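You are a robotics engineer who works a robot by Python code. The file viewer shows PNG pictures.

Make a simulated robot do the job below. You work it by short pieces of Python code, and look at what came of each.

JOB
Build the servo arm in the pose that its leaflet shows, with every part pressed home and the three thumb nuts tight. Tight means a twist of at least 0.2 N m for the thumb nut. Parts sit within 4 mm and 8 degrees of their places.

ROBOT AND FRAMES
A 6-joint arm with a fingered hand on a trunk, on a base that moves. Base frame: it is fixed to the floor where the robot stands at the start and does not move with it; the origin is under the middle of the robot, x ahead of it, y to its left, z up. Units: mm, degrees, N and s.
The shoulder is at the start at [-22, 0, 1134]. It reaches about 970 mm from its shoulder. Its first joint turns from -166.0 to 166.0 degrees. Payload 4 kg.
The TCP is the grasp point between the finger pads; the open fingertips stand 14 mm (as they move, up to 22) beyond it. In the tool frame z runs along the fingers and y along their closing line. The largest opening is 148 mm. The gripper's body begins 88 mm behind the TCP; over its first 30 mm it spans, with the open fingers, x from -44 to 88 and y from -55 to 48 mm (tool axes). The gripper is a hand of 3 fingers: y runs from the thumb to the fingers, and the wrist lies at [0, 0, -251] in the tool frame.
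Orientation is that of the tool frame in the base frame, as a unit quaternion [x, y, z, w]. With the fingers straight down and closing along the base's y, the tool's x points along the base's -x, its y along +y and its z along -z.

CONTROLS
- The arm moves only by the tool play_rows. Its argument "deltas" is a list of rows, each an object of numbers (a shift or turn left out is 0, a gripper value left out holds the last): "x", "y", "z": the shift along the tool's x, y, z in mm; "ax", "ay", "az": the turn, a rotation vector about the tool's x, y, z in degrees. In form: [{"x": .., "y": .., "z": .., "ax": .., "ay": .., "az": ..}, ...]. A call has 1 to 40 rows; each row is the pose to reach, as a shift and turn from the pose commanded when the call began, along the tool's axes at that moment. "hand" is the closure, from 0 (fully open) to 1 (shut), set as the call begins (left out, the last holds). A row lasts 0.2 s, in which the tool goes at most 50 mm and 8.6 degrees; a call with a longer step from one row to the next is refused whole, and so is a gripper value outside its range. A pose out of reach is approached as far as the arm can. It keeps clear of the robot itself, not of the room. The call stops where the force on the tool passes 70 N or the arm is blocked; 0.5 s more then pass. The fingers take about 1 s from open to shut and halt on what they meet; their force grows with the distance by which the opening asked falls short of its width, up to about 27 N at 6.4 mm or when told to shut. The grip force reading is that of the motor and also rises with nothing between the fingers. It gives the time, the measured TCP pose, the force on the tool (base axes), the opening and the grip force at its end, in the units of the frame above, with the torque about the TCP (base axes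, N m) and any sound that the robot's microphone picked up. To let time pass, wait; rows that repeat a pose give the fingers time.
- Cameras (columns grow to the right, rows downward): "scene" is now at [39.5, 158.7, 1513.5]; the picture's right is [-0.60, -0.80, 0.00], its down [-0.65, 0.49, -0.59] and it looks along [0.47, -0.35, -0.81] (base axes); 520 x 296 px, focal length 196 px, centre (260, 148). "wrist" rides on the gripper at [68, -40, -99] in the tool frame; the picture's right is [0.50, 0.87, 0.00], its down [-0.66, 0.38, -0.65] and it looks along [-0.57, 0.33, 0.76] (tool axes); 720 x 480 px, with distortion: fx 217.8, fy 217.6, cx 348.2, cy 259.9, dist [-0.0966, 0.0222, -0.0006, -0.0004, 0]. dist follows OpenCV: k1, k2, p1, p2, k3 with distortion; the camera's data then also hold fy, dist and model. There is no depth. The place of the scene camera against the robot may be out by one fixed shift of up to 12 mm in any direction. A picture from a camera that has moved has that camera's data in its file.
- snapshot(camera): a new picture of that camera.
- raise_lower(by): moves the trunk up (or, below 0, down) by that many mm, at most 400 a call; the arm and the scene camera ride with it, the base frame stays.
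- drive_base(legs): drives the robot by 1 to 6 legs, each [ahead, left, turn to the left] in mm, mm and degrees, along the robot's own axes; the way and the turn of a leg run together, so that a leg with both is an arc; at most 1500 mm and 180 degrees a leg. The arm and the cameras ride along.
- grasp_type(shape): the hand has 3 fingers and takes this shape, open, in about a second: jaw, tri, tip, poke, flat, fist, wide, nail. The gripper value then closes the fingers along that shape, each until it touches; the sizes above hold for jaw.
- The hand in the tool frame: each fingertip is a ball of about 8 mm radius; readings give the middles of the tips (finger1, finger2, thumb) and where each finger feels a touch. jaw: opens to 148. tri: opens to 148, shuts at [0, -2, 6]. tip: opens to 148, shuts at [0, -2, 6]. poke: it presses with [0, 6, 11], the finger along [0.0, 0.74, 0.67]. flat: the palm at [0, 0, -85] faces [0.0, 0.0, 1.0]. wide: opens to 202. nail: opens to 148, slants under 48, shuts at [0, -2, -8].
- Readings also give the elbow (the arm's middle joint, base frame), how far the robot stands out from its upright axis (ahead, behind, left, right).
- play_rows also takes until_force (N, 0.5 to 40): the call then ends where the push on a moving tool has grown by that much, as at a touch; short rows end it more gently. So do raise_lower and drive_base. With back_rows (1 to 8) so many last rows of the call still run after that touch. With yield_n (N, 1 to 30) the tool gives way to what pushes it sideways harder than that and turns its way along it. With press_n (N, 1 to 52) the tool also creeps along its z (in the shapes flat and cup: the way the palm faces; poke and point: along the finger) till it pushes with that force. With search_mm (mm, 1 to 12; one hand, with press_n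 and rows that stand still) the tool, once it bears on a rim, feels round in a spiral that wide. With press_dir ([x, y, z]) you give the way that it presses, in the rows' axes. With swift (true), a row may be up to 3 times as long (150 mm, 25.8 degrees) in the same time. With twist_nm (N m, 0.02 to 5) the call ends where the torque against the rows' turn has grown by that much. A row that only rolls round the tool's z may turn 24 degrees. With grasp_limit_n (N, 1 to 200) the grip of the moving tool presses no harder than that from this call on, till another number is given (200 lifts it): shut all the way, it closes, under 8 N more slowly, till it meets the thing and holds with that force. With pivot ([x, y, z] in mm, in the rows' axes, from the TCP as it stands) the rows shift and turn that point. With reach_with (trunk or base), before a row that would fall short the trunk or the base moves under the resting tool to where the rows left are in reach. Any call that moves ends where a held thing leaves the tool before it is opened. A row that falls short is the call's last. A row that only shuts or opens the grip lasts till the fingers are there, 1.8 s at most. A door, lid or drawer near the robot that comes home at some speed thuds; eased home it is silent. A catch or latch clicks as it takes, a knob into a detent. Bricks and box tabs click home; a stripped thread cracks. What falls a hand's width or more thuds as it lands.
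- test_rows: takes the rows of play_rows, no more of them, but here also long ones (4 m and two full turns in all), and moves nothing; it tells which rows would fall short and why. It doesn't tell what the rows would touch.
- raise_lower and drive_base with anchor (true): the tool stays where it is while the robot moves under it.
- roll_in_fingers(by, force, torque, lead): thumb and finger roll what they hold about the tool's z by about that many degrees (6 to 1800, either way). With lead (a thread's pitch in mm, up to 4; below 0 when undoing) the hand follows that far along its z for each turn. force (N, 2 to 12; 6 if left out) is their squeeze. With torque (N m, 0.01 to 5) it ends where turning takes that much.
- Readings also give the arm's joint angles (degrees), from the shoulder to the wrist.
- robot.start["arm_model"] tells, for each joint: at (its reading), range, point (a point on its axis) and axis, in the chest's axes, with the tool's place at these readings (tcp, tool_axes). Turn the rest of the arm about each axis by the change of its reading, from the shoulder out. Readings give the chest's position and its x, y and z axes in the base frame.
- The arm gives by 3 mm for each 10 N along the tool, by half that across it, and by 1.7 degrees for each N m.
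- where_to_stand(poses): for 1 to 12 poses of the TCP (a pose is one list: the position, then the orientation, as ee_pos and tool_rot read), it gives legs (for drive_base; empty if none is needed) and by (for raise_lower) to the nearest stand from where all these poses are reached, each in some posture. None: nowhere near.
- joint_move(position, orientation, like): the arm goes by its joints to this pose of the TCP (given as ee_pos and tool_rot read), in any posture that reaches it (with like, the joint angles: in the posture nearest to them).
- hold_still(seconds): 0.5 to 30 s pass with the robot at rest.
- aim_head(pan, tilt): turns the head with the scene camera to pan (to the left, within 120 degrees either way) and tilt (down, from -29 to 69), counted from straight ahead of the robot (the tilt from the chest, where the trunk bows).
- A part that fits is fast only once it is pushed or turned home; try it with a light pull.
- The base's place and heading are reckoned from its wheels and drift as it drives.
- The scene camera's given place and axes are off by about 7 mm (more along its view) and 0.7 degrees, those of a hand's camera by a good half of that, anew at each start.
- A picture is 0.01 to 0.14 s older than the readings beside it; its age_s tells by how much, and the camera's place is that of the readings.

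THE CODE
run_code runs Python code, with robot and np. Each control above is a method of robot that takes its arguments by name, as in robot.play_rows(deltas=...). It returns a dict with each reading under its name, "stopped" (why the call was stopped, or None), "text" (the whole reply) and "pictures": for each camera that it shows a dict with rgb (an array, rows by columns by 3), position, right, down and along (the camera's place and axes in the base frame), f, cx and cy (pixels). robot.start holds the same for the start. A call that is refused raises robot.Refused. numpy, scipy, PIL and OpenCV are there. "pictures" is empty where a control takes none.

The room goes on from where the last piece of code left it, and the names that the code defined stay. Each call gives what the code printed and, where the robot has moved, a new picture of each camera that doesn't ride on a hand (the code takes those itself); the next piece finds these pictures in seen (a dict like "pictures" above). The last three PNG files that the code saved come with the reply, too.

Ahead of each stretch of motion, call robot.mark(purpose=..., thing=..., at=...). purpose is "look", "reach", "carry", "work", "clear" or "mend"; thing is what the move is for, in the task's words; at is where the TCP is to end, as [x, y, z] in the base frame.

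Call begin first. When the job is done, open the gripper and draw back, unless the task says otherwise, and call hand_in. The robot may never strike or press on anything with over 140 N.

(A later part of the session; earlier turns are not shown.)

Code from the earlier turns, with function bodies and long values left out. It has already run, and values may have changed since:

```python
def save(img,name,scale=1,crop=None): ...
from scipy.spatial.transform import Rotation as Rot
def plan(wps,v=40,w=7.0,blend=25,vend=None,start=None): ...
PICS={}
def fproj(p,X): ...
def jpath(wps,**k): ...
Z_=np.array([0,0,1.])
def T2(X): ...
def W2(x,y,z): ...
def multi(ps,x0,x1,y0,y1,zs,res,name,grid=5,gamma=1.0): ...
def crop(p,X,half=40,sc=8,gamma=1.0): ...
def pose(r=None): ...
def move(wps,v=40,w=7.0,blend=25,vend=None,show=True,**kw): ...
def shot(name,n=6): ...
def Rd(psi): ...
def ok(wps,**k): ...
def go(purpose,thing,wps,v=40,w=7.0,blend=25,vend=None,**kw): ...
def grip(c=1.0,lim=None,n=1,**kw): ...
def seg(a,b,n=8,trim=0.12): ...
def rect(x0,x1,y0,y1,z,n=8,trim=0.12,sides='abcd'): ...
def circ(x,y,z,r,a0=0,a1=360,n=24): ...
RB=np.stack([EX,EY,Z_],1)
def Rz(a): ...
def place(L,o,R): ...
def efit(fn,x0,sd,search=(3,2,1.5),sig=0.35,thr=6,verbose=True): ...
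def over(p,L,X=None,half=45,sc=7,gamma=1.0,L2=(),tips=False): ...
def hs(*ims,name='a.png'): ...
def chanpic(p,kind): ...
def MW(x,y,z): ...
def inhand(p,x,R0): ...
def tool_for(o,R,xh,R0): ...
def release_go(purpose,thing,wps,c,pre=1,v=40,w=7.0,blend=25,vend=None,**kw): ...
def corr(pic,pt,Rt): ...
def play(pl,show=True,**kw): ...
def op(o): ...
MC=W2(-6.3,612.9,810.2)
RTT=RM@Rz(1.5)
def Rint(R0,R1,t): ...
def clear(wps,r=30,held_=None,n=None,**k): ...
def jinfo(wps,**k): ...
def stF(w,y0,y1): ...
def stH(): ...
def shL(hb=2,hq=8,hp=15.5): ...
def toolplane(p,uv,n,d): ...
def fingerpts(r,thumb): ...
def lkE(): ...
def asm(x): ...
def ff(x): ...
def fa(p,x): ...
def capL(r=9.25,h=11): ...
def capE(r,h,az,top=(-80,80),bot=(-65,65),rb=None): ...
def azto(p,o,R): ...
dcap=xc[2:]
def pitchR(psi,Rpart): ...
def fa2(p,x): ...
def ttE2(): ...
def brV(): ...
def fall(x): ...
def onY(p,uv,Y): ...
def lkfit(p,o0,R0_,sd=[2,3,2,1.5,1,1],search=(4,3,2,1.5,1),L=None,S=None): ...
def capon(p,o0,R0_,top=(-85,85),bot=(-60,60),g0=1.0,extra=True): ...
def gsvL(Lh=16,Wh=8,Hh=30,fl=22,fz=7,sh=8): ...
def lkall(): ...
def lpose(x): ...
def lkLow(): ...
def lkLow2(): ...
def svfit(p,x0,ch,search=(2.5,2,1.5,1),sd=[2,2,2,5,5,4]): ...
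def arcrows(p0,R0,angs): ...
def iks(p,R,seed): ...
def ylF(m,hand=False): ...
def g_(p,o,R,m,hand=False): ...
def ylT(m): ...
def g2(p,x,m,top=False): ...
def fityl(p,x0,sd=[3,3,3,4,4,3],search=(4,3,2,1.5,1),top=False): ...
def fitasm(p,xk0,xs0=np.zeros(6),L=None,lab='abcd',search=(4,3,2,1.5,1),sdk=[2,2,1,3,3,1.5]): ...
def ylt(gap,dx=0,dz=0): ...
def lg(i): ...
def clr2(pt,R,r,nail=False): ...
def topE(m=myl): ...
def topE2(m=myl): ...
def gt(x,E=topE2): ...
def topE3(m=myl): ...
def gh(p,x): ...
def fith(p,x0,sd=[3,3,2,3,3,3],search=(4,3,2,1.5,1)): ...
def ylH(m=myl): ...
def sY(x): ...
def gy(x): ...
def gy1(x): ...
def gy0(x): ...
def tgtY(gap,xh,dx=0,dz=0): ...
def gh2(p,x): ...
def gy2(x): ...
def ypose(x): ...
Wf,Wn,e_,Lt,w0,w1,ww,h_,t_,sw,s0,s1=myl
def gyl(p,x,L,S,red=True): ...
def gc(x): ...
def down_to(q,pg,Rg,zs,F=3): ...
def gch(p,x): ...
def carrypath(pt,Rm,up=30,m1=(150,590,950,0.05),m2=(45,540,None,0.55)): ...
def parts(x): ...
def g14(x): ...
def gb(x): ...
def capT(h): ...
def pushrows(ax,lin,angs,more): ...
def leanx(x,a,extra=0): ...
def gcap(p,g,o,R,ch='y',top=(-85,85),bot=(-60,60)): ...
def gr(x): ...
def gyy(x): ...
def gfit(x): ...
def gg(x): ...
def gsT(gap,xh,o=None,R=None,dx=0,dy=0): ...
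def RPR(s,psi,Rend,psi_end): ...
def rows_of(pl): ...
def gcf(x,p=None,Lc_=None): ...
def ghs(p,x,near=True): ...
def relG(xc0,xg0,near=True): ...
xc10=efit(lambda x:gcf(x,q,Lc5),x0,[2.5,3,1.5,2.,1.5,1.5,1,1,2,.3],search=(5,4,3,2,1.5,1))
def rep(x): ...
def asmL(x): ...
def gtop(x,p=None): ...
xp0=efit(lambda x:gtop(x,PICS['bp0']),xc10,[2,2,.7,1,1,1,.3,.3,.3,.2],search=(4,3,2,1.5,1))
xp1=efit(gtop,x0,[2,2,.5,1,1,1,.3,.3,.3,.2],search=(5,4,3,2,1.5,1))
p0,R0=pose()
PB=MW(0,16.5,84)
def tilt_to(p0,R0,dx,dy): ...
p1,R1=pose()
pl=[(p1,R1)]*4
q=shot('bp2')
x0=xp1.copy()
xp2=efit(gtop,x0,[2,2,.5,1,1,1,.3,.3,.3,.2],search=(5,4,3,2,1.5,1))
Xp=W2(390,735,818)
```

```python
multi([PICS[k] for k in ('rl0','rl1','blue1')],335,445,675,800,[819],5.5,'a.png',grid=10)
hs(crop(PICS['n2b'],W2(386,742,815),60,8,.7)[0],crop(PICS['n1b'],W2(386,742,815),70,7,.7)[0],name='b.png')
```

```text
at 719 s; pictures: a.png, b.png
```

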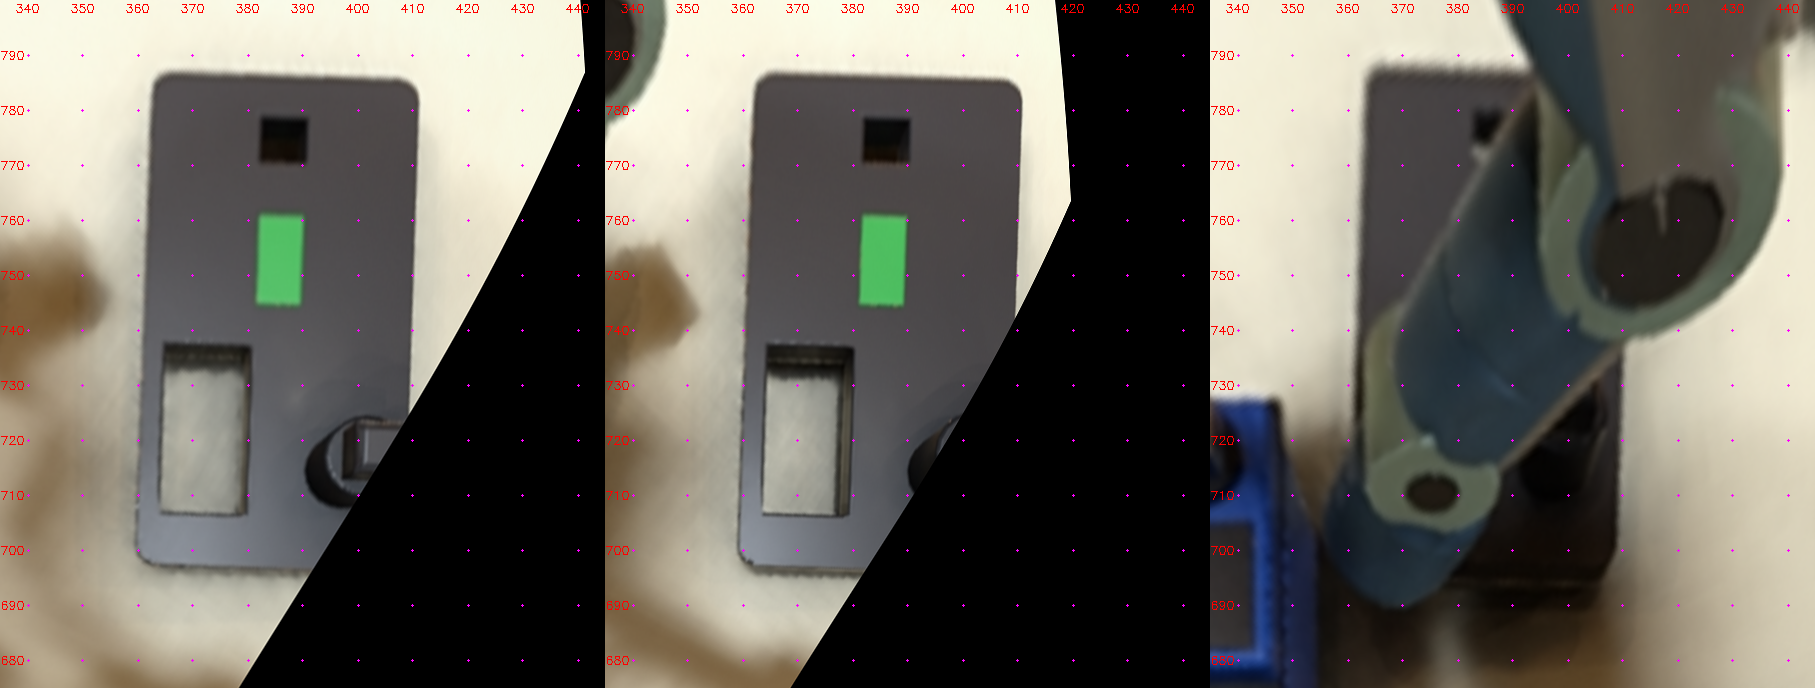

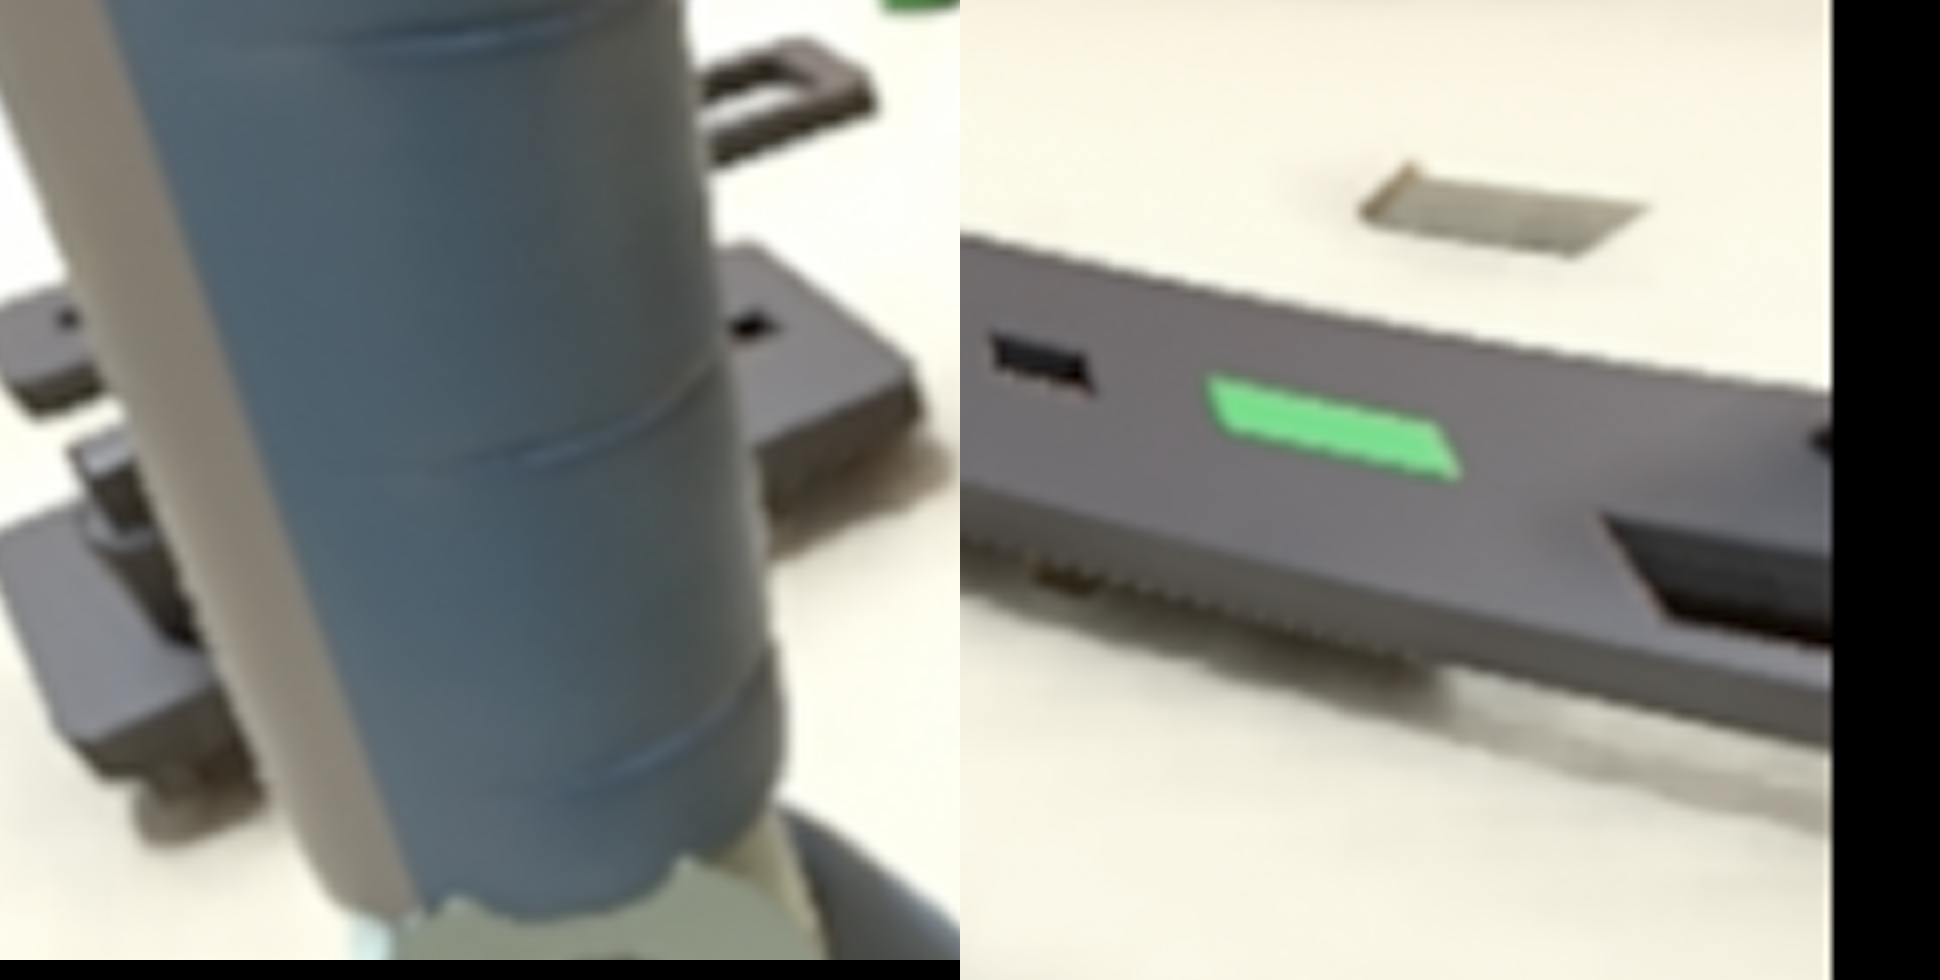

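```python
PP=[PICS[k] for k in('rl0','rl1','br3','tray1')]
def pfit(x):
    X,Y,Zt,yaw,xl,xr_,e,Lp,h,wx0,wx1,wy0,wy1,sw_,sy0,sy1,sx=x[:17]; out=[]
    for i,p in enumerate(PP):
        d=np.zeros(3) if i==0 else x[17+3*(i-1):20+3*(i-1)]
        o=W2(X,Y,Zt)+d;R=RB@Rz(yaw)
        S=rect(sx-sw_,sx+sw_,sy0,sy1,.2,5,.2)
        if i<2: L=[seg((xl,-70,-.3),(xl,7,-.3),14,0),seg((xr_,-25,-.3),(xr_,7,-.3),8,0),seg((-19,e,-.3),(19,e,-.3),10,0),seg((-19,-Lp,-6),(5,-Lp,-6),8,0),seg((wx0,wy0+2,0),(wx0,wy1-8,0),6,0),seg((wx0+2,wy0,0),(wx1-4,wy0,0),5,0),seg((wx0+2,wy1,0),(wx1-2,wy1,0),5,0),seg((wx1,wy0+2,0),(wx1,wy1-2,0),6,0)]+rect(-h,h,-h,h,0,4,.2,'bcd')
        elif i==2: L=[seg((xl,-30,-.3),(xl,7,-.3),8,0),seg((-19,e,-.3),(15,e,-.3),8,0),seg((xr_,-30,-.3),(xr_,-2,-.3),8,0)]+rect(-h,h,-h,h,0,4,.2,'acd')
        else: L=[seg((xl,-70,-.3),(xl,0,-.3),14,0),seg((xr_,-70,-.3),(xr_,-5,-.3),8,0),seg((-19,-Lp,-.3),(19,-Lp,-.3),8,0)]
        out+=[(p,place(L,o,R)),(chanpic(p,'g'),place(S,o,R))]
    return out
xpl=efit(pfit,[386.5,774.5,819,-2,-24.2,24.2,12,77.3,4.3,-20.6,-4.5,-68.4,-37.4,4,-29.7,-13.7,0]+[0]*9,[1,1,1.5,1]+[1]*13+[.4]*3+[1]*6,search=(3,2,1.5,1))
G=pfit(xpl)
# peg: triangulate by eye
for k in('rl0','yc0','bp0','gs3'): print(k,T2(PICS[k]['position']).round())
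oPl,RPl=W2(*xpl[:3]),RB@Rz(xpl[3])
def pegL(px=12.7,py=-60,h1=11.2,h2=19): return [circ(px,py,0,6.5),circ(px,py,h1,6.5)]+rect(px-4,px+4,py-4,py+4,h1,2,0)+rect(px-4,px+4,py-4,py+4,h2,2,0)
hs(over(PP[0],G[0][1]+G[1][1],half=130,sc=3),over(PICS['yc0'],place(pegL(),oPl,RPl),half=35,sc=11,gamma=.6),over(PICS['tray1'],place(pegL(),oPl,RPl),half=20,sc=19,gamma=.6))
```

```text
fit [386.6  774.46 818.78  -2.08 -24.5   24.54  12.28  76.99   4.12 -20.13  -4.25 -68.   -37.41   4.08 -29.81 -13.58   0.01  -0.22   0.52   0.3    0.16   0.53   1.75  -0.3
  -0.37  -0.13] +- [0.13 0.35 0.5  0.05 0.11 0.11 0.09 0.32 0.03 0.11 0.07 0.28 0.17 0.03 0.14 0.09 0.05 0.05 0.04 0.15 0.28 0.39 0.3  0.22 0.25 0.8 ] n 283 / 294 rms px 0.16
rl0 [356. 689. 941.]
yc0 [285. 570. 928.]
bp0 [  38.  539. 1194.]
gs3 [ -48.  444. 1076.]
at 719 s; pictures: none, as the robot has not moved
```

```python
hs(over(PP[0],G[0][1]+G[1][1],half=130,sc=2.4),over(PICS['yc0'],place(pegL(),oPl,RPl),half=35,sc=9,gamma=.6),over(PICS['tray1'],place(pegL(),oPl,RPl),half=20,sc=15,gamma=.6))
```

```text
at 719 s; pictures: a.png
```

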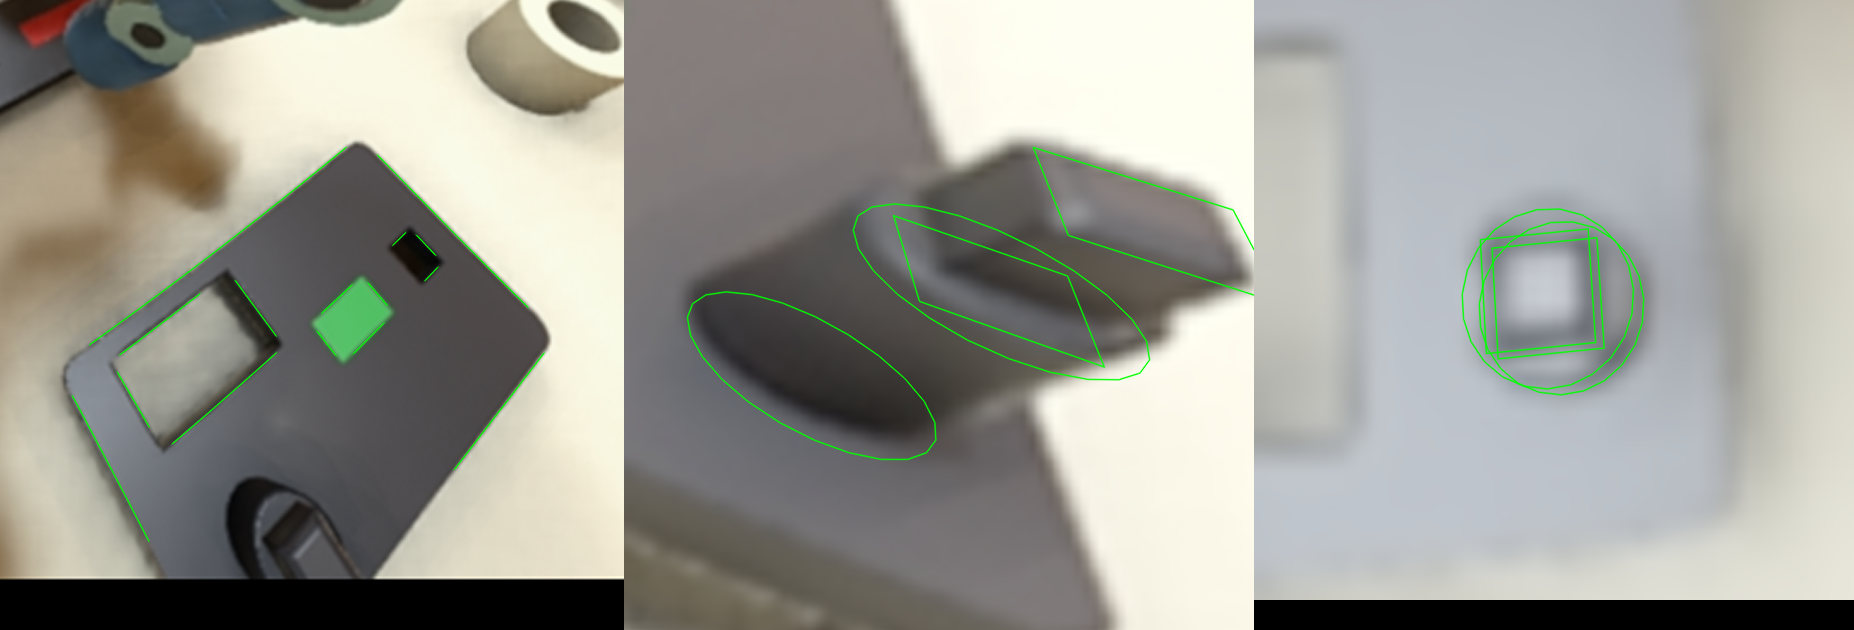

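```python
p0,R0=pose(); p1=p0+Z_*4.3
robot.mark(purpose='clear',thing='bracket',at=[float(v) for v in p1+Z_*50])
r=play([(p0+Z_*2.2,R0),(p1,R0)]+[tilt_to(p1,R0,-7*t,-3.5*t) for t in (.5,1)])
psiP=-30+xpl[3]; RgP=Rd(psiP); pgP=oPl+RPl@[0,-17.2,0]; pgP[2]=821
p0,R0=pose()
wps=[(p0+Z_*52,R0),(W2(130,655,1085),Rint(R0,RgP,.3)),(pgP+W2(-25,-10,85),RgP),(pgP+Z_*30,RgP)]
jinfo(wps,blend=25); print([int(min(clr2(a,b,42).values())) for a,b in plan(wps,blend=25)])
r=release_go('reach','green-stripe plate',wps,op(70),pre=2,blend=25)
q=shot('gp0')
xl,xrr,eP,Lp,hP,wx0,wx1,wy0,wy1,swP,sy0,sy1,sx=xpl[4:17]
def plE(hand=False):
    L=[seg((xl,-73,-.3),(xl,-48 if hand else -45,-.3),8,0),seg((xrr,-73,-.3),(xrr,-48,-.3),8,0),seg((xl,-18,-.3),(xl,7,-.3),8,0),seg((xrr,-18,-.3),(xrr,7,-.3),8,0),seg((-19,-Lp,-5.8),(19,-Lp,-5.8),10,0),
       seg((-20,eP,-.3),(-11,eP,-.3),4,0),seg((11,eP,-.3),(20,eP,-.3),4,0),seg((wx0+2,wy0,0),(wx1-2,wy0,0),5,0),seg((wx1,wy0+2,0),(wx1,wy1-8,0),6,0),seg((wx0,wy0+2,-6),(wx0,wy1-3,-6),6,0),seg((wx0+3,wy1,-6),(wx1-2,wy1,-6),5,0)]
    return L,rect(-swP,swP,sy0,sy1,.2,5,.2)
def gpw(x):
    o=W2(*x[:3]);R=RB@Rz(x[3]);L,S=plE(); return [(q,place(L,o,R)),(chanpic(q,'g'),place(S,o,R))]
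xp_=efit(gpw,xpl[:4],[2,2,1,1],search=(3,2,1.5,1))
hs(over(q,sum([l for _,l in gpw(xp_)],[]),half=120,sc=4.5,gamma=.7))
```

```text
t 720.0 bench [  -1.32  604.18 1056.37] off [ 0.84 -1.04  1.08] [-0.08  0.01 -0.01] F [ 0.47 -1.25  2.6 ] T [-0.03  0.04  0.04] open 31.2 gf 14.9
    fingertips: [[31.8, 18.4, 4.9], [-32.6, 17.7, 5.5], [0.9, -5.1, 4.4]]
    touch: [[27.5, 17.8, 5.4], [-27.6, 18.2, 4.9], [-1.7, 0.6, 4.1]]
    joint angles: [-37.0, 21.3, 0.0, 93.4, -6.4, 60.4, -45.0]
rows 16 minJ5 43.0 steps [5. 4. 3. 1. 4. 3.] J6 -68.0 -45.0 end [  9.  46.  83.   2.  43. -68.   0.]
[2, 23, 24, 33, 58, 85, 107, 135, 144, 161, 181, 190, 205, 215, 221, 224]
t 727.4 bench [385.97 756.57 850.52] off [-0.01 -0.7  -0.48] [-0.23  0.04 -0.02] F [-0.22  0.17 -0.5 ] T [-0.02 -0.02 -0.02] open 70.4 gf 0.0
    fingertips: [[37.3, 22.1, 5.4], [-38.0, 22.2, 6.2], [0.1, -43.0, 5.5]]
    joint angles: [9.0, 46.3, 0.0, 83.2, 1.6, 43.7, -68.2]
fit [386.05 775.22 818.58  -2.18] +- [0.07 0.06 0.14 0.08] n 82 / 92 rms px 0.21
at 727 s; pictures: scene, a.png
```

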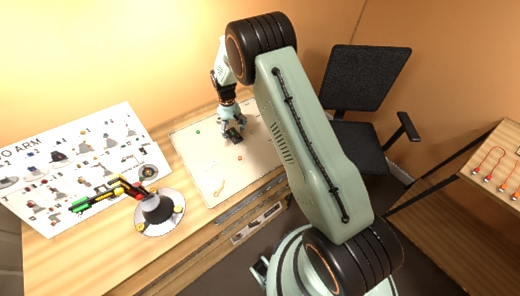

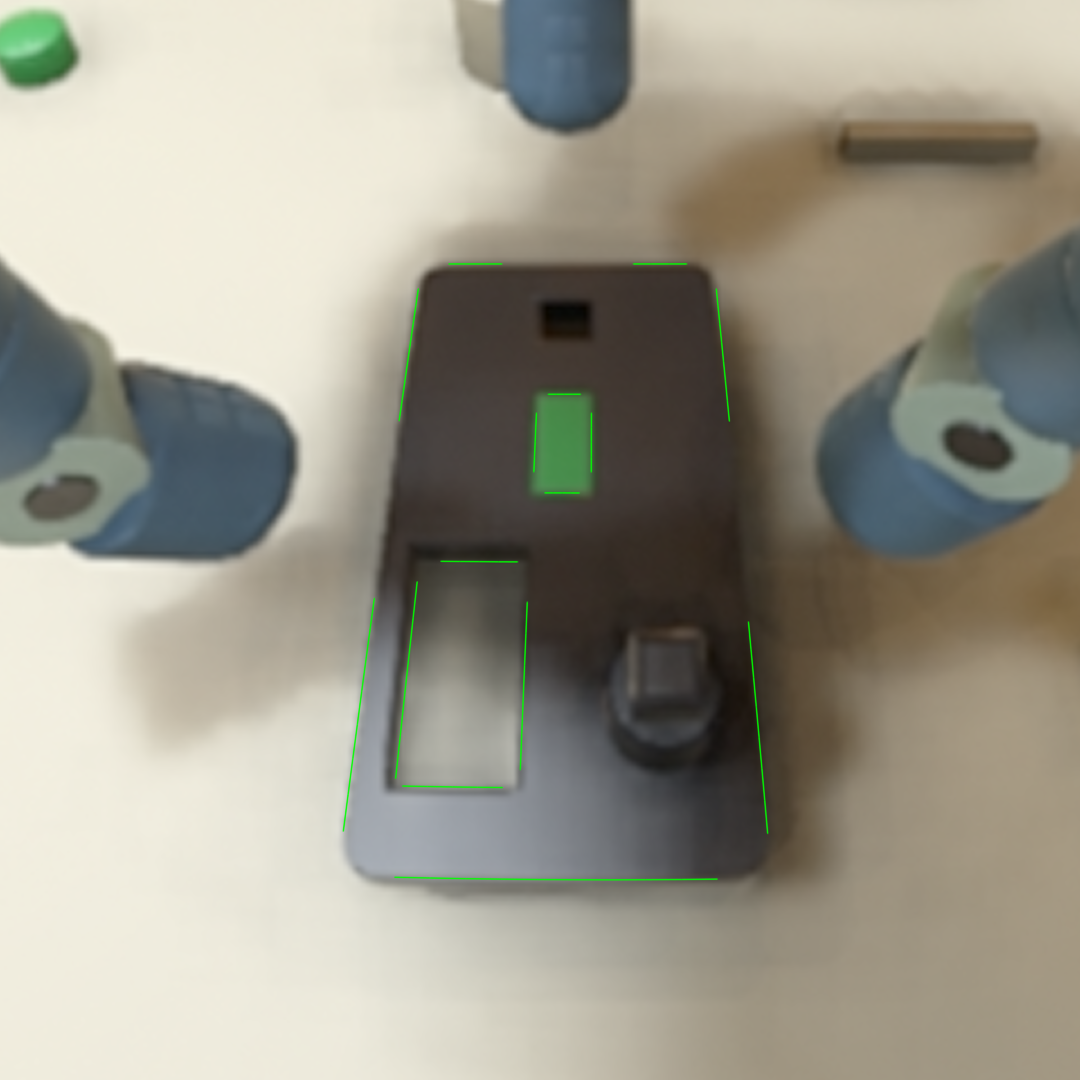

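```python
oPl,RPl=W2(*xp_[:3]),RB@Rz(xp_[3]); pgP=oPl+RPl@[0,-17.2,0]; pgP[2]=820; RgP=Rd(-30+xp_[3])
r=down_to(q,pgP,RgP,(845,839,833,828,824.5,822.5,821,820,819),F=2.5)
r=grip(1.0,lim=16,n=1)
q=shot('gp1')
R_pl=q['R'].T@RPl
def gph(p,x):
    o,R=inhand(p,x,R_pl);L,S=plE(True); return [(p,place(L,o,R)),(chanpic(p,'g'),place(S,o,R))]
xP1=efit(lambda x:gph(q,x),np.r_[q['R'].T@(oPl-q['tcp']),0,0,0],[2,2,2,2,2,2],search=(3,2,1.5,1))
hs(over(q,sum([l for _,l in gph(q,xP1)],[]),half=130,sc=4.2,gamma=.7))
```

```text
t 729.6 bench [385.41 757.53 819.09] off [-0.06 -0.9  -0.14] [-0.15 -0.19  0.17] F [ 0.63 -0.22  0.1 ] T [-0.03  0.04 -0.03] open 70.4 gf 0.1
    fingertips: [[37.3, 22.1, 5.4], [-38.0, 22.2, 6.2], [0.1, -43.0, 5.5]]
    touch: [[37.9, 21.2, 14.9], -, -]
    joint angles: [8.7, 49.6, 0.0, 82.7, 1.3, 40.5, -67.8]
t 730.9 bench [386.09 757.51 818.95] off [ 0.62 -0.91 -0.28] [-0.15 -0.19  0.12] F [-0.51  0.03  0.1 ] T [-0.01 -0.    0.  ] open 52.9 gf 16.1
    mean force: [-0.01, 0.08, 0.56]
    fingertips: [[30.0, 17.7, 6.6], [-27.9, 16.2, 4.5], [0.1, -33.3, 5.3]]
    touch: [[28.0, 13.4, 5.8], [-23.8, 14.6, 5.5], [2.6, -27.8, 4.7]]
    joint angles: [8.8, 49.6, 0.0, 82.7, 1.3, 40.5, -67.8]
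fit [-13.03   9.49  -0.     0.34  -0.3   -0.49] +- [0.05 0.05 0.09 0.3  0.18 0.07] n 78 / 92 rms px 0.22
at 731 s; pictures: scene, a.png
```

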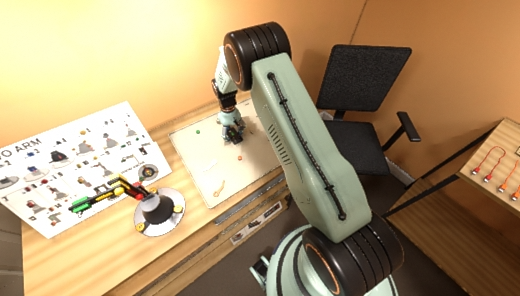

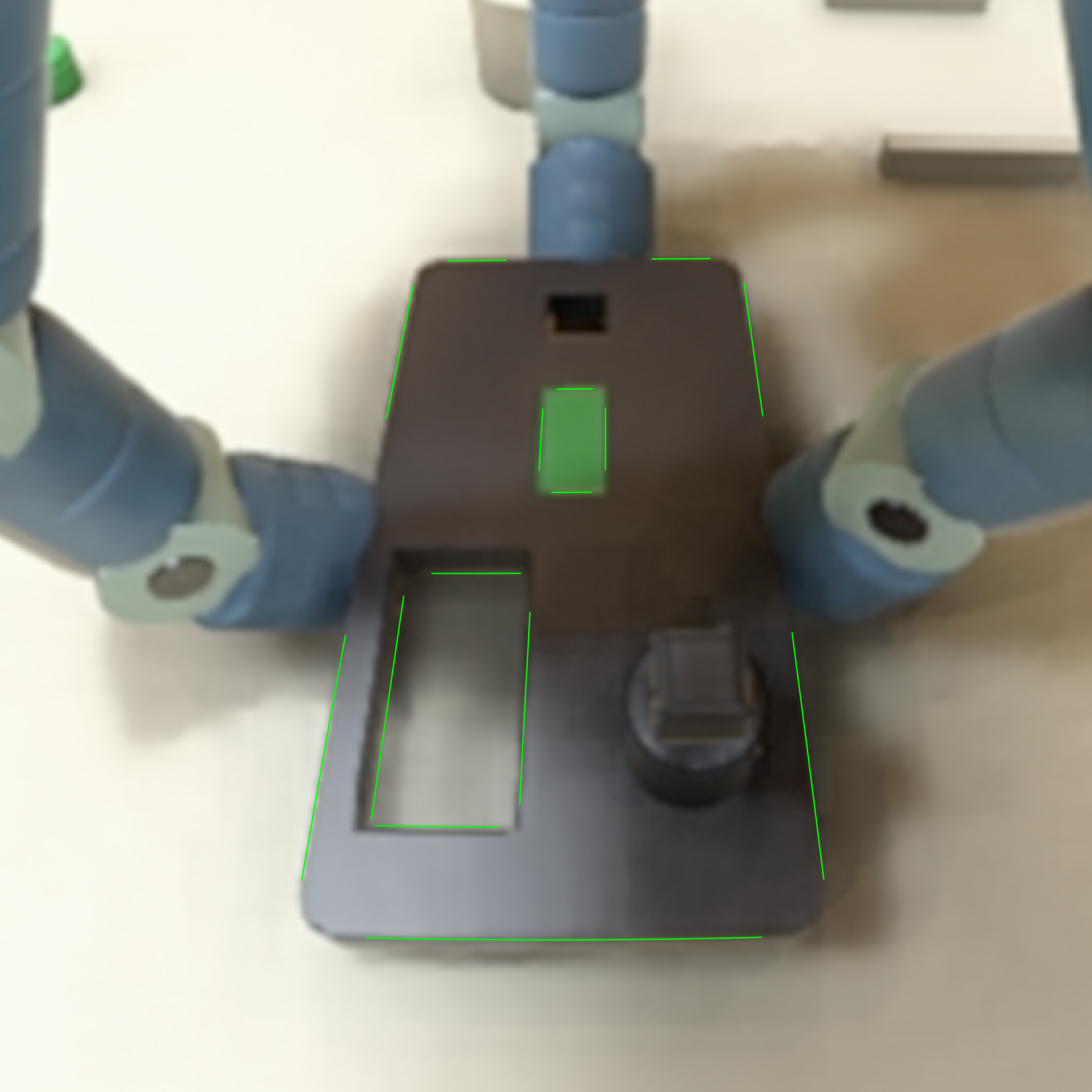

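```python
OYLr,RYLr=ypose(xc10); RG=RYLr@Rz(-90); footG=OYLr+RYLr@[0,81.45+6.8,10]
def plT(gap,xh,dx=0,dy=0,f=None,R=None):
    f=footG if f is None else f; R=RG if R is None else R
    return tool_for(f+R@[dx,dy,7.2+gap],R,xh,R_pl)
PLP=np.vstack([seg((x,-77,z),(x,12,z),10,0) for x in(-24.5,0,24.5) for z in(0,-6)])
pt,Rt=plT(34,xP1,dx=42,dy=-6); p0,R0=pose()
wps=[(p0+[0,0,40],R0),(W2(200,600,985),Rint(R0,Rt,0.04)),(W2(50,515,1020),Rint(R0,Rt,0.5)),(pt+W2(25,-18,-3),Rint(R0,Rt,0.93)),(pt,Rt)]
kw=dict(blend=30,v=36,w=6)
jinfo(wps,**kw); print(jpath(wps,**kw)[:,2].max(),clear(wps,r=34,held_=(xP1,R_pl,PLP),**kw),ok(wps,**kw))
```

```text
rows 25 minJ5 24.0 steps [ 8.  5.  6. 21.  8. 26.] J6 -68.0 106.0 end [ -72.   46.  121. -103.   95.  105.    0.]
141.17120157836473 [227. 224. 212. 202. 194. 187. 181. 164. 144. 127. 110.  97.  88.  82.  66.  55.  46.  39.  35.  32.  33.  36.  39.  33.  26.] True
at 731 s; pictures: scene
```

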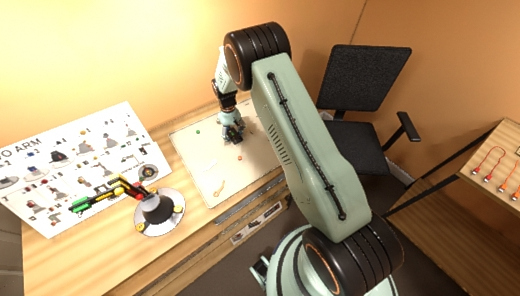

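```python
wps=[(p0+[0,0,40],R0),(W2(180,600,985),Rint(R0,Rt,0.02)),(W2(30,520,1020),Rint(R0,Rt,0.48)),(pt+W2(20,-18,-3),Rint(R0,Rt,0.93)),(pt,Rt)]
jinfo(wps,**kw); c=clear(wps,r=34,held_=(xP1,R_pl,PLP),**kw); print(c); assert c.min()>20
r=go('carry','green-stripe plate',wps,**kw)
q=shot('gp2')
xP2=efit(lambda x:gph(q,x),xP1,[2,2,2,3,3,3],search=(4,3,2,1.5,1))
save(q['rgb'],'b.png',2)
hs(over(q,sum([l for _,l in gph(q,xP2)],[]),half=130,sc=3.8,gamma=.7),over(q,asmL(xc10),X=footG,half=60,sc=8,gamma=.7))
```

```text
rows 26 minJ5 26.0 steps [ 7.  5.  6. 18.  7. 23.] J6 -68.0 106.0 end [ -72.   46.  121. -103.   95.  105.    0.]
[227. 224. 211. 198. 189. 180. 172. 155. 135. 115.  98.  84.  74.  68.  54.  42.  35.  30.  28.  28.  30.  34.  37.  41.  32.  26.]
t 736.6 bench [ -69.14  543.66 1026.88] off [-0.51 -0.62 -0.24] [-0.06  0.27 -0.2 ] F [ 0.24 -0.27  0.5 ] T [ 0.01 -0.01  0.01] open 52.2 gf 16.3
    fingertips: [[31.3, 16.8, 4.6], [-27.1, 15.2, 5.3], [0.1, -33.3, 5.3]]
    touch: [[28.5, 13.2, 4.9], [-22.3, 12.3, 5.1], [1.8, -29.3, 4.9]]
    joint angles: [-71.7, 46.2, 0.0, 120.5, -103.0, 95.2, 105.4]
fit [-10.61   7.27  -1.39  -0.15  -2.25  -0.73] +- [0.04 0.05 0.1  0.34 0.23 0.08] n 81 / 92 rms px 0.24
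at 737 s; pictures: scene, b.png, a.png
```

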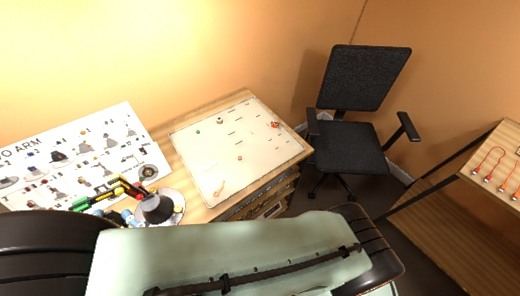

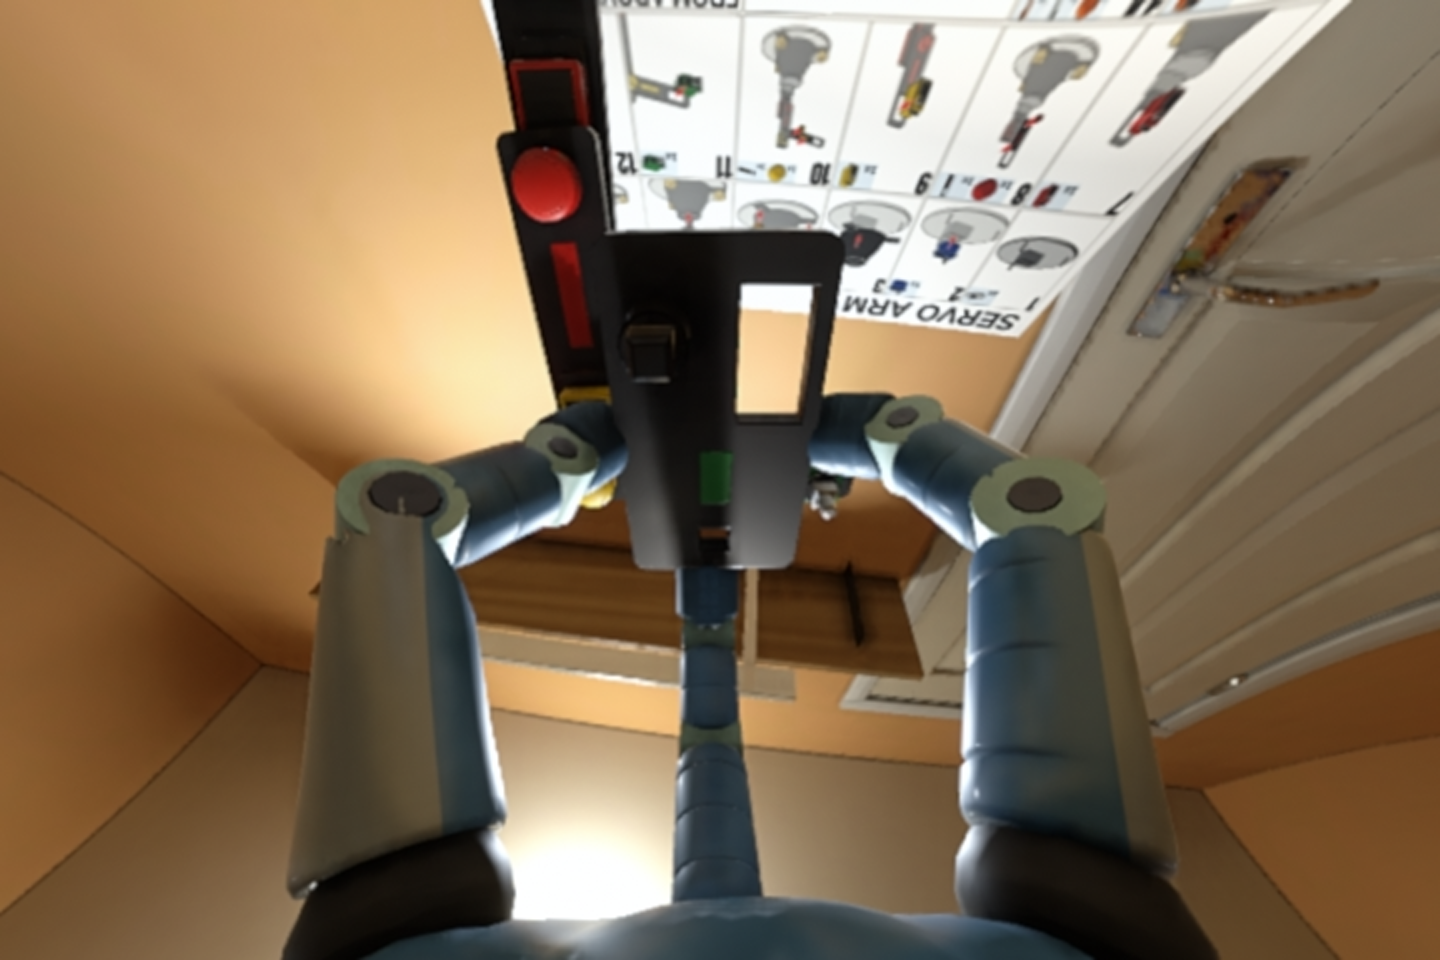

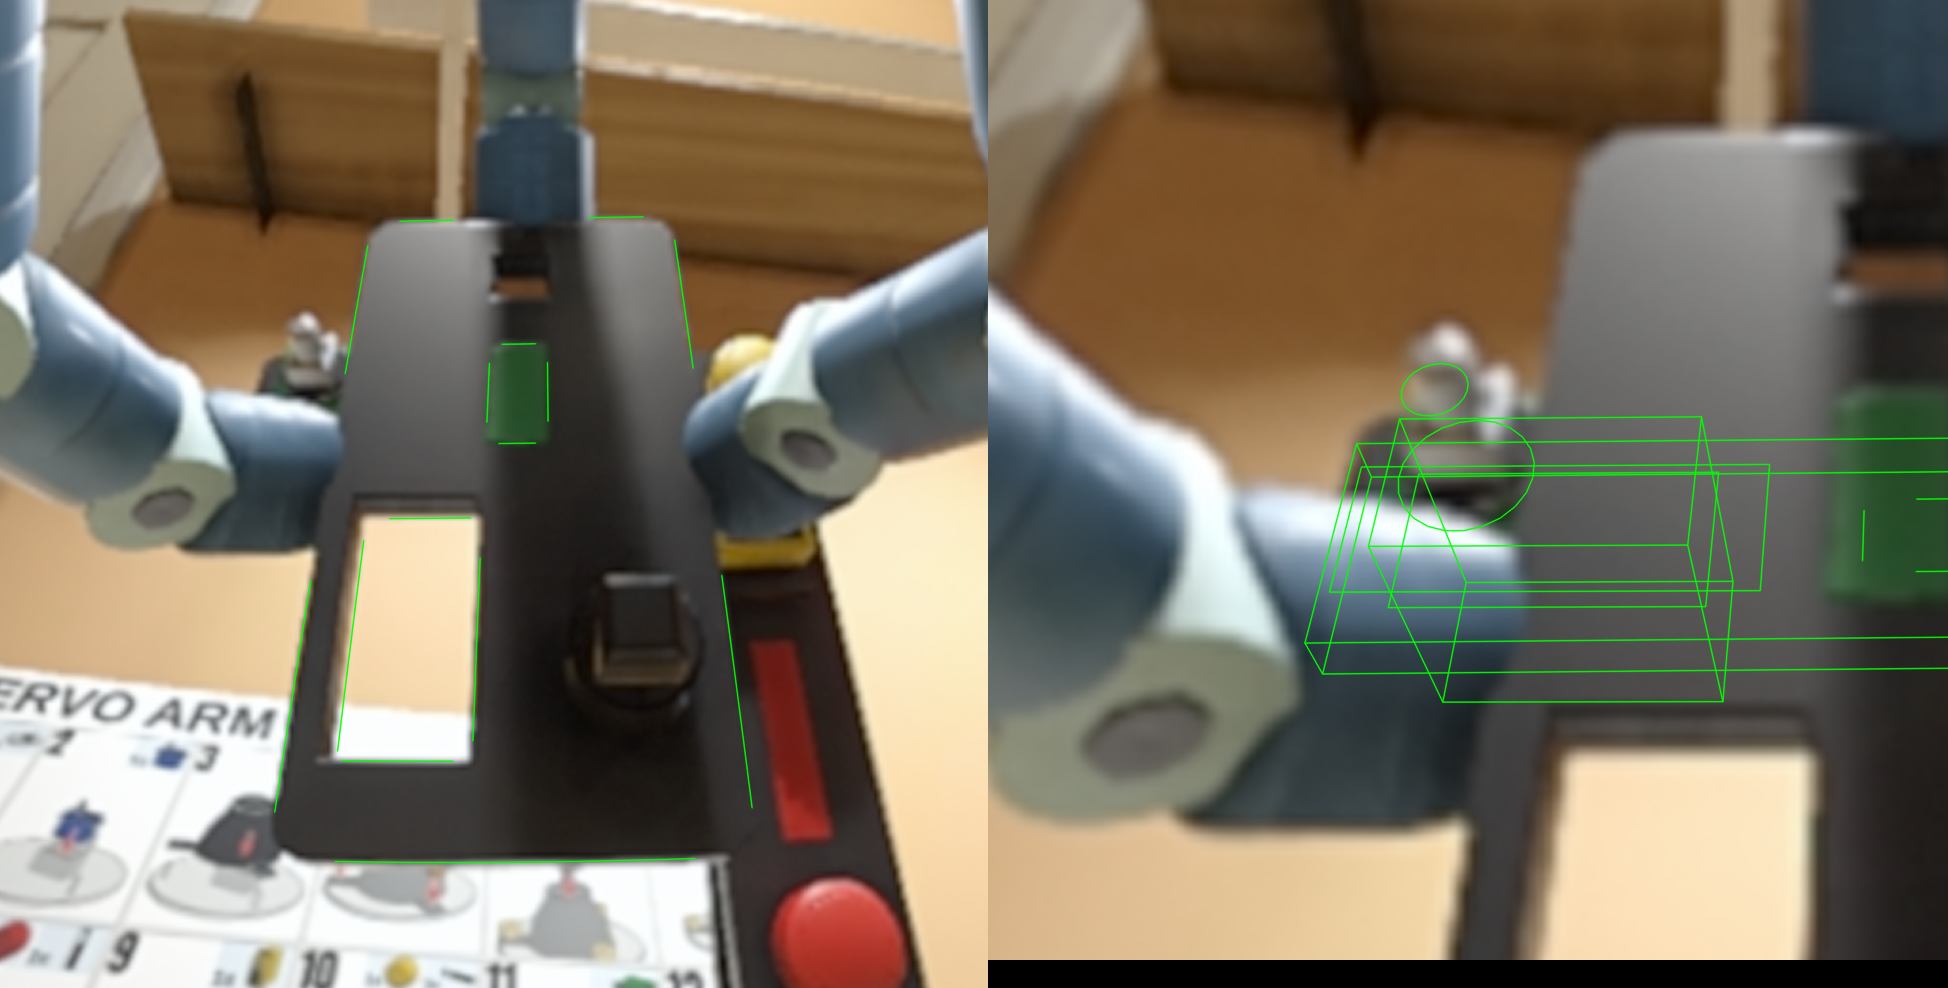

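```python
def gg2(x,p=None):
    p=q if p is None else p
    o,R,os_,Rr,ol=parts(x); f=o+R@[0,88.25,10]; Rg=R@Rz(-90)
    return [(chanpic(p,'r'),place(lkE()[1],ol,Rr)+place(capE(*dcap,azto(p,ol,Rr)),ol+Rr@[0,0,9.9],Rr)),(p,place([seg((15,5,-.3),(15,75,-.3),14,0)],ol,Rr)+place([circ(0,0,13.7,2.9,20,160,9)],f,Rg)+place([seg((12.5,97,-.3),(12.5,101,-.3),3,0),seg((5,Lt,-.3),(10,Lt,-.3),4,0)],o,R)),(chanpic(p,'y'),place([seg((-5,-20,-7.5),(8,-20,-7.5),6,0)],os_,Rr))]
x0=xc10.copy(); x0[0]+=1; x0[2]+=2; x0[4]+=0.6
xg2=efit(gg2,x0,[2.5,1,1.5,.7,1.2,.8,.3,.3,.4,.2],search=(4,3,2,1.5,1)); rep(xg2)
o,R=ypose(xg2); f=o+R@[0,88.25,10]; print(RTT.T@(f-MC),RTT.T@(footG-MC))
hs(over(q,sum([l for _,l in gg2(xg2)],[]),X=o+R@[0,10,0]-Z_*55,half=115,sc=4.2,gamma=.6),over(q,place(shL(1.2,7,14),f-R@Rz(-90)@[0,10,0],R@Rz(-90)),X=f,half=24,sc=20,gamma=.7))
```

```text
fit [-4.16  0.97  0.71 -1.97 -1.43  0.01  0.26 -0.03  1.48 -0.22] +- [0.2  0.28 0.08 0.35 0.24 0.29 0.27 0.27 0.28 0.19] n 92 / 98 rms px 0.23
yellow hole [-10.3  -24.52 243.78] red hole [ -2.95  -7.3  148.71] red rot [ 0.18 -4.27 -0.84] yellow rot [-0.07 -2.79 -0.81]
[-98.58 -33.27 239.5 ] [-99.31 -31.63 237.39]
at 737 s; pictures: a.png
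```

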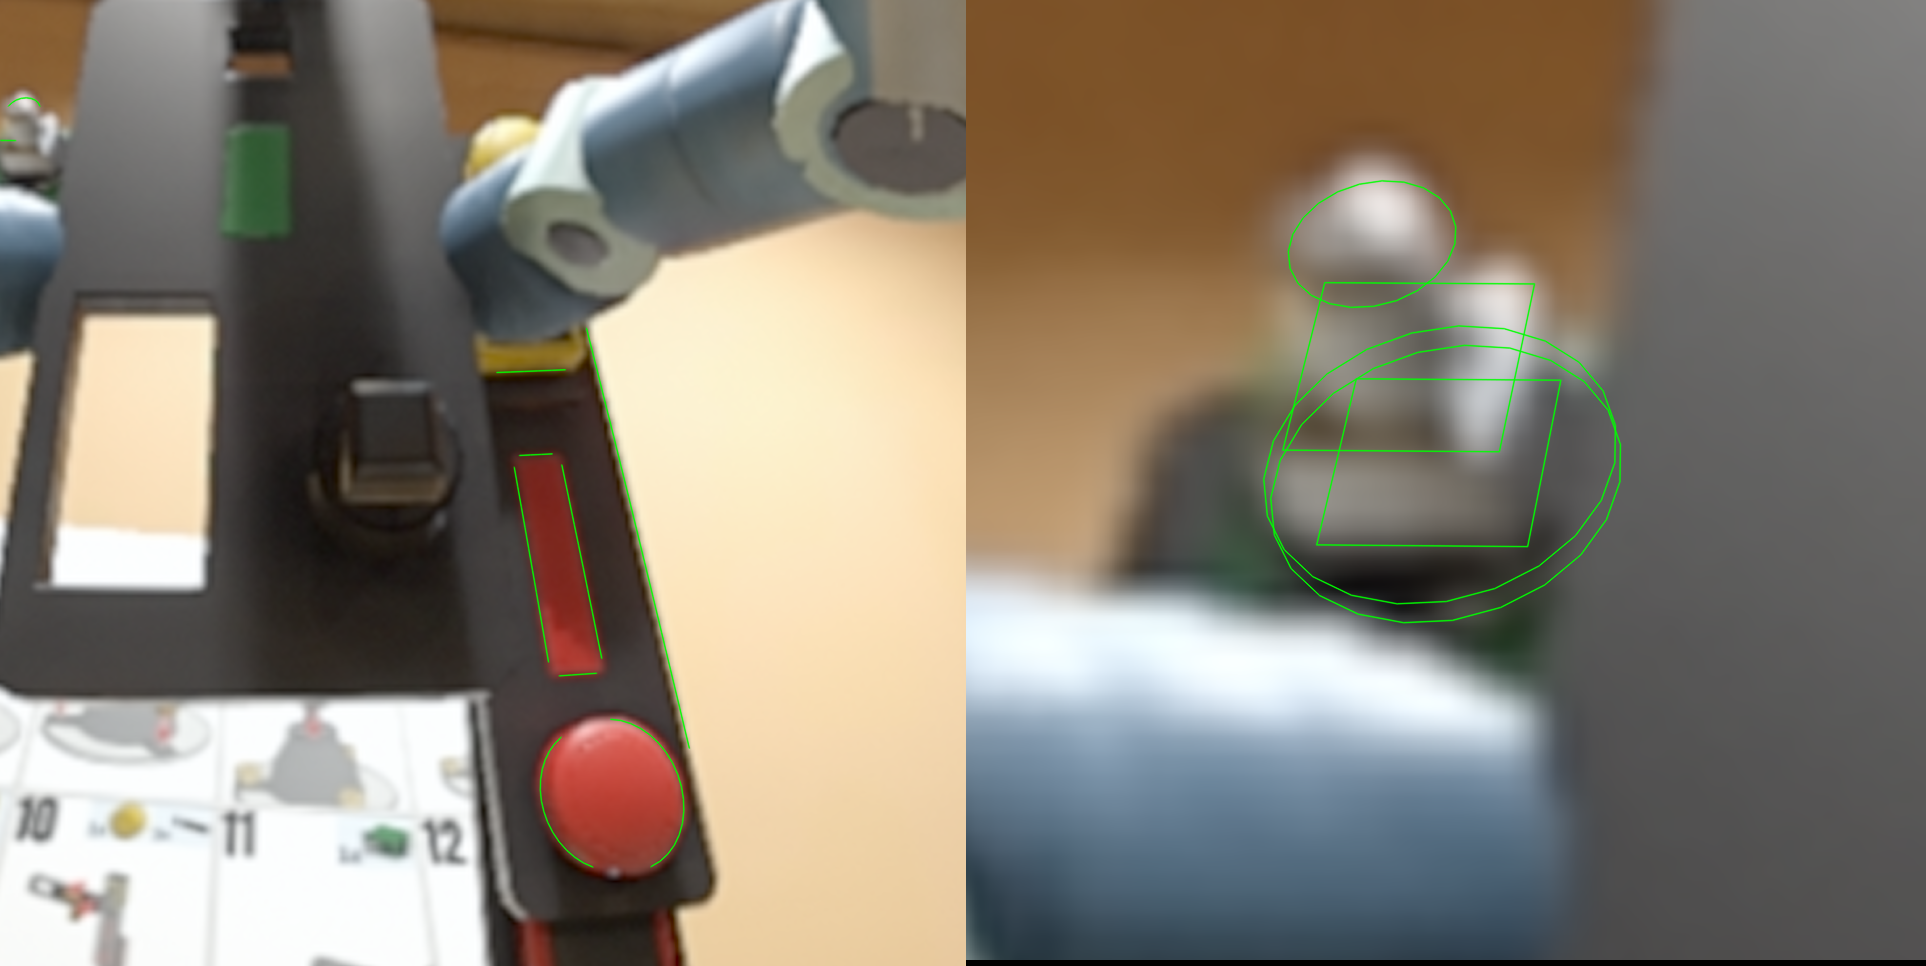

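```python
o,R=ypose(xg2); RG=R@Rz(-90); dfoot=RG@[-0.4,0.6,0]; footG=o+R@[0,88.25,10]+dfoot
RG=Rot.from_rotvec(RTT@[1.0,0,-0.3],degrees=True).as_matrix()@RG     # lean and yaw as the other views had them
pt,Rt=corr(q,*plT(15,xP2)); 
r=move([(pt+RG[:,2]*11+RG[:,0]*6,Rt),(pt,Rt)],v=16,blend=8,vend=5)
q=shot('gp3')
xP3=efit(lambda x:gph(q,x),xP2,[2,2,2,3,3,3],search=(4,3,2,1.5,1))
save(q['rgb'],'b.png',2)
hs(over(q,sum([l for _,l in gph(q,xP3)],[]),half=130,sc=3.8,gamma=.7),over(q,asmL(xg2),X=footG+RG@[40,-20,0],half=110,sc=4.4,gamma=.7))
```

```text
t 738.0 bench [-108.74  566.62 1037.71] off [-0.19 -1.08  0.12] [0.19 0.04 0.06] F [-0.19  0.68  0.1 ] T [-0.02  0.05  0.01] open 52.3 gf 16.0
    fingertips: [[31.3, 16.8, 4.6], [-27.1, 15.2, 5.3], [0.1, -33.3, 5.3]]
    touch: [[28.3, 12.7, 5.3], [-21.8, 12.2, 4.8], [2.7, -28.7, 4.6]]
    joint angles: [-70.6, 45.4, 0.0, 114.1, -105.6, 91.1, 98.4]
fit [-10.92   7.57  -1.07  -0.24  -2.    -0.83] +- [0.05 0.05 0.12 0.31 0.25 0.06] n 85 / 92 rms px 0.23
at 738 s; pictures: scene, b.png, a.png
```

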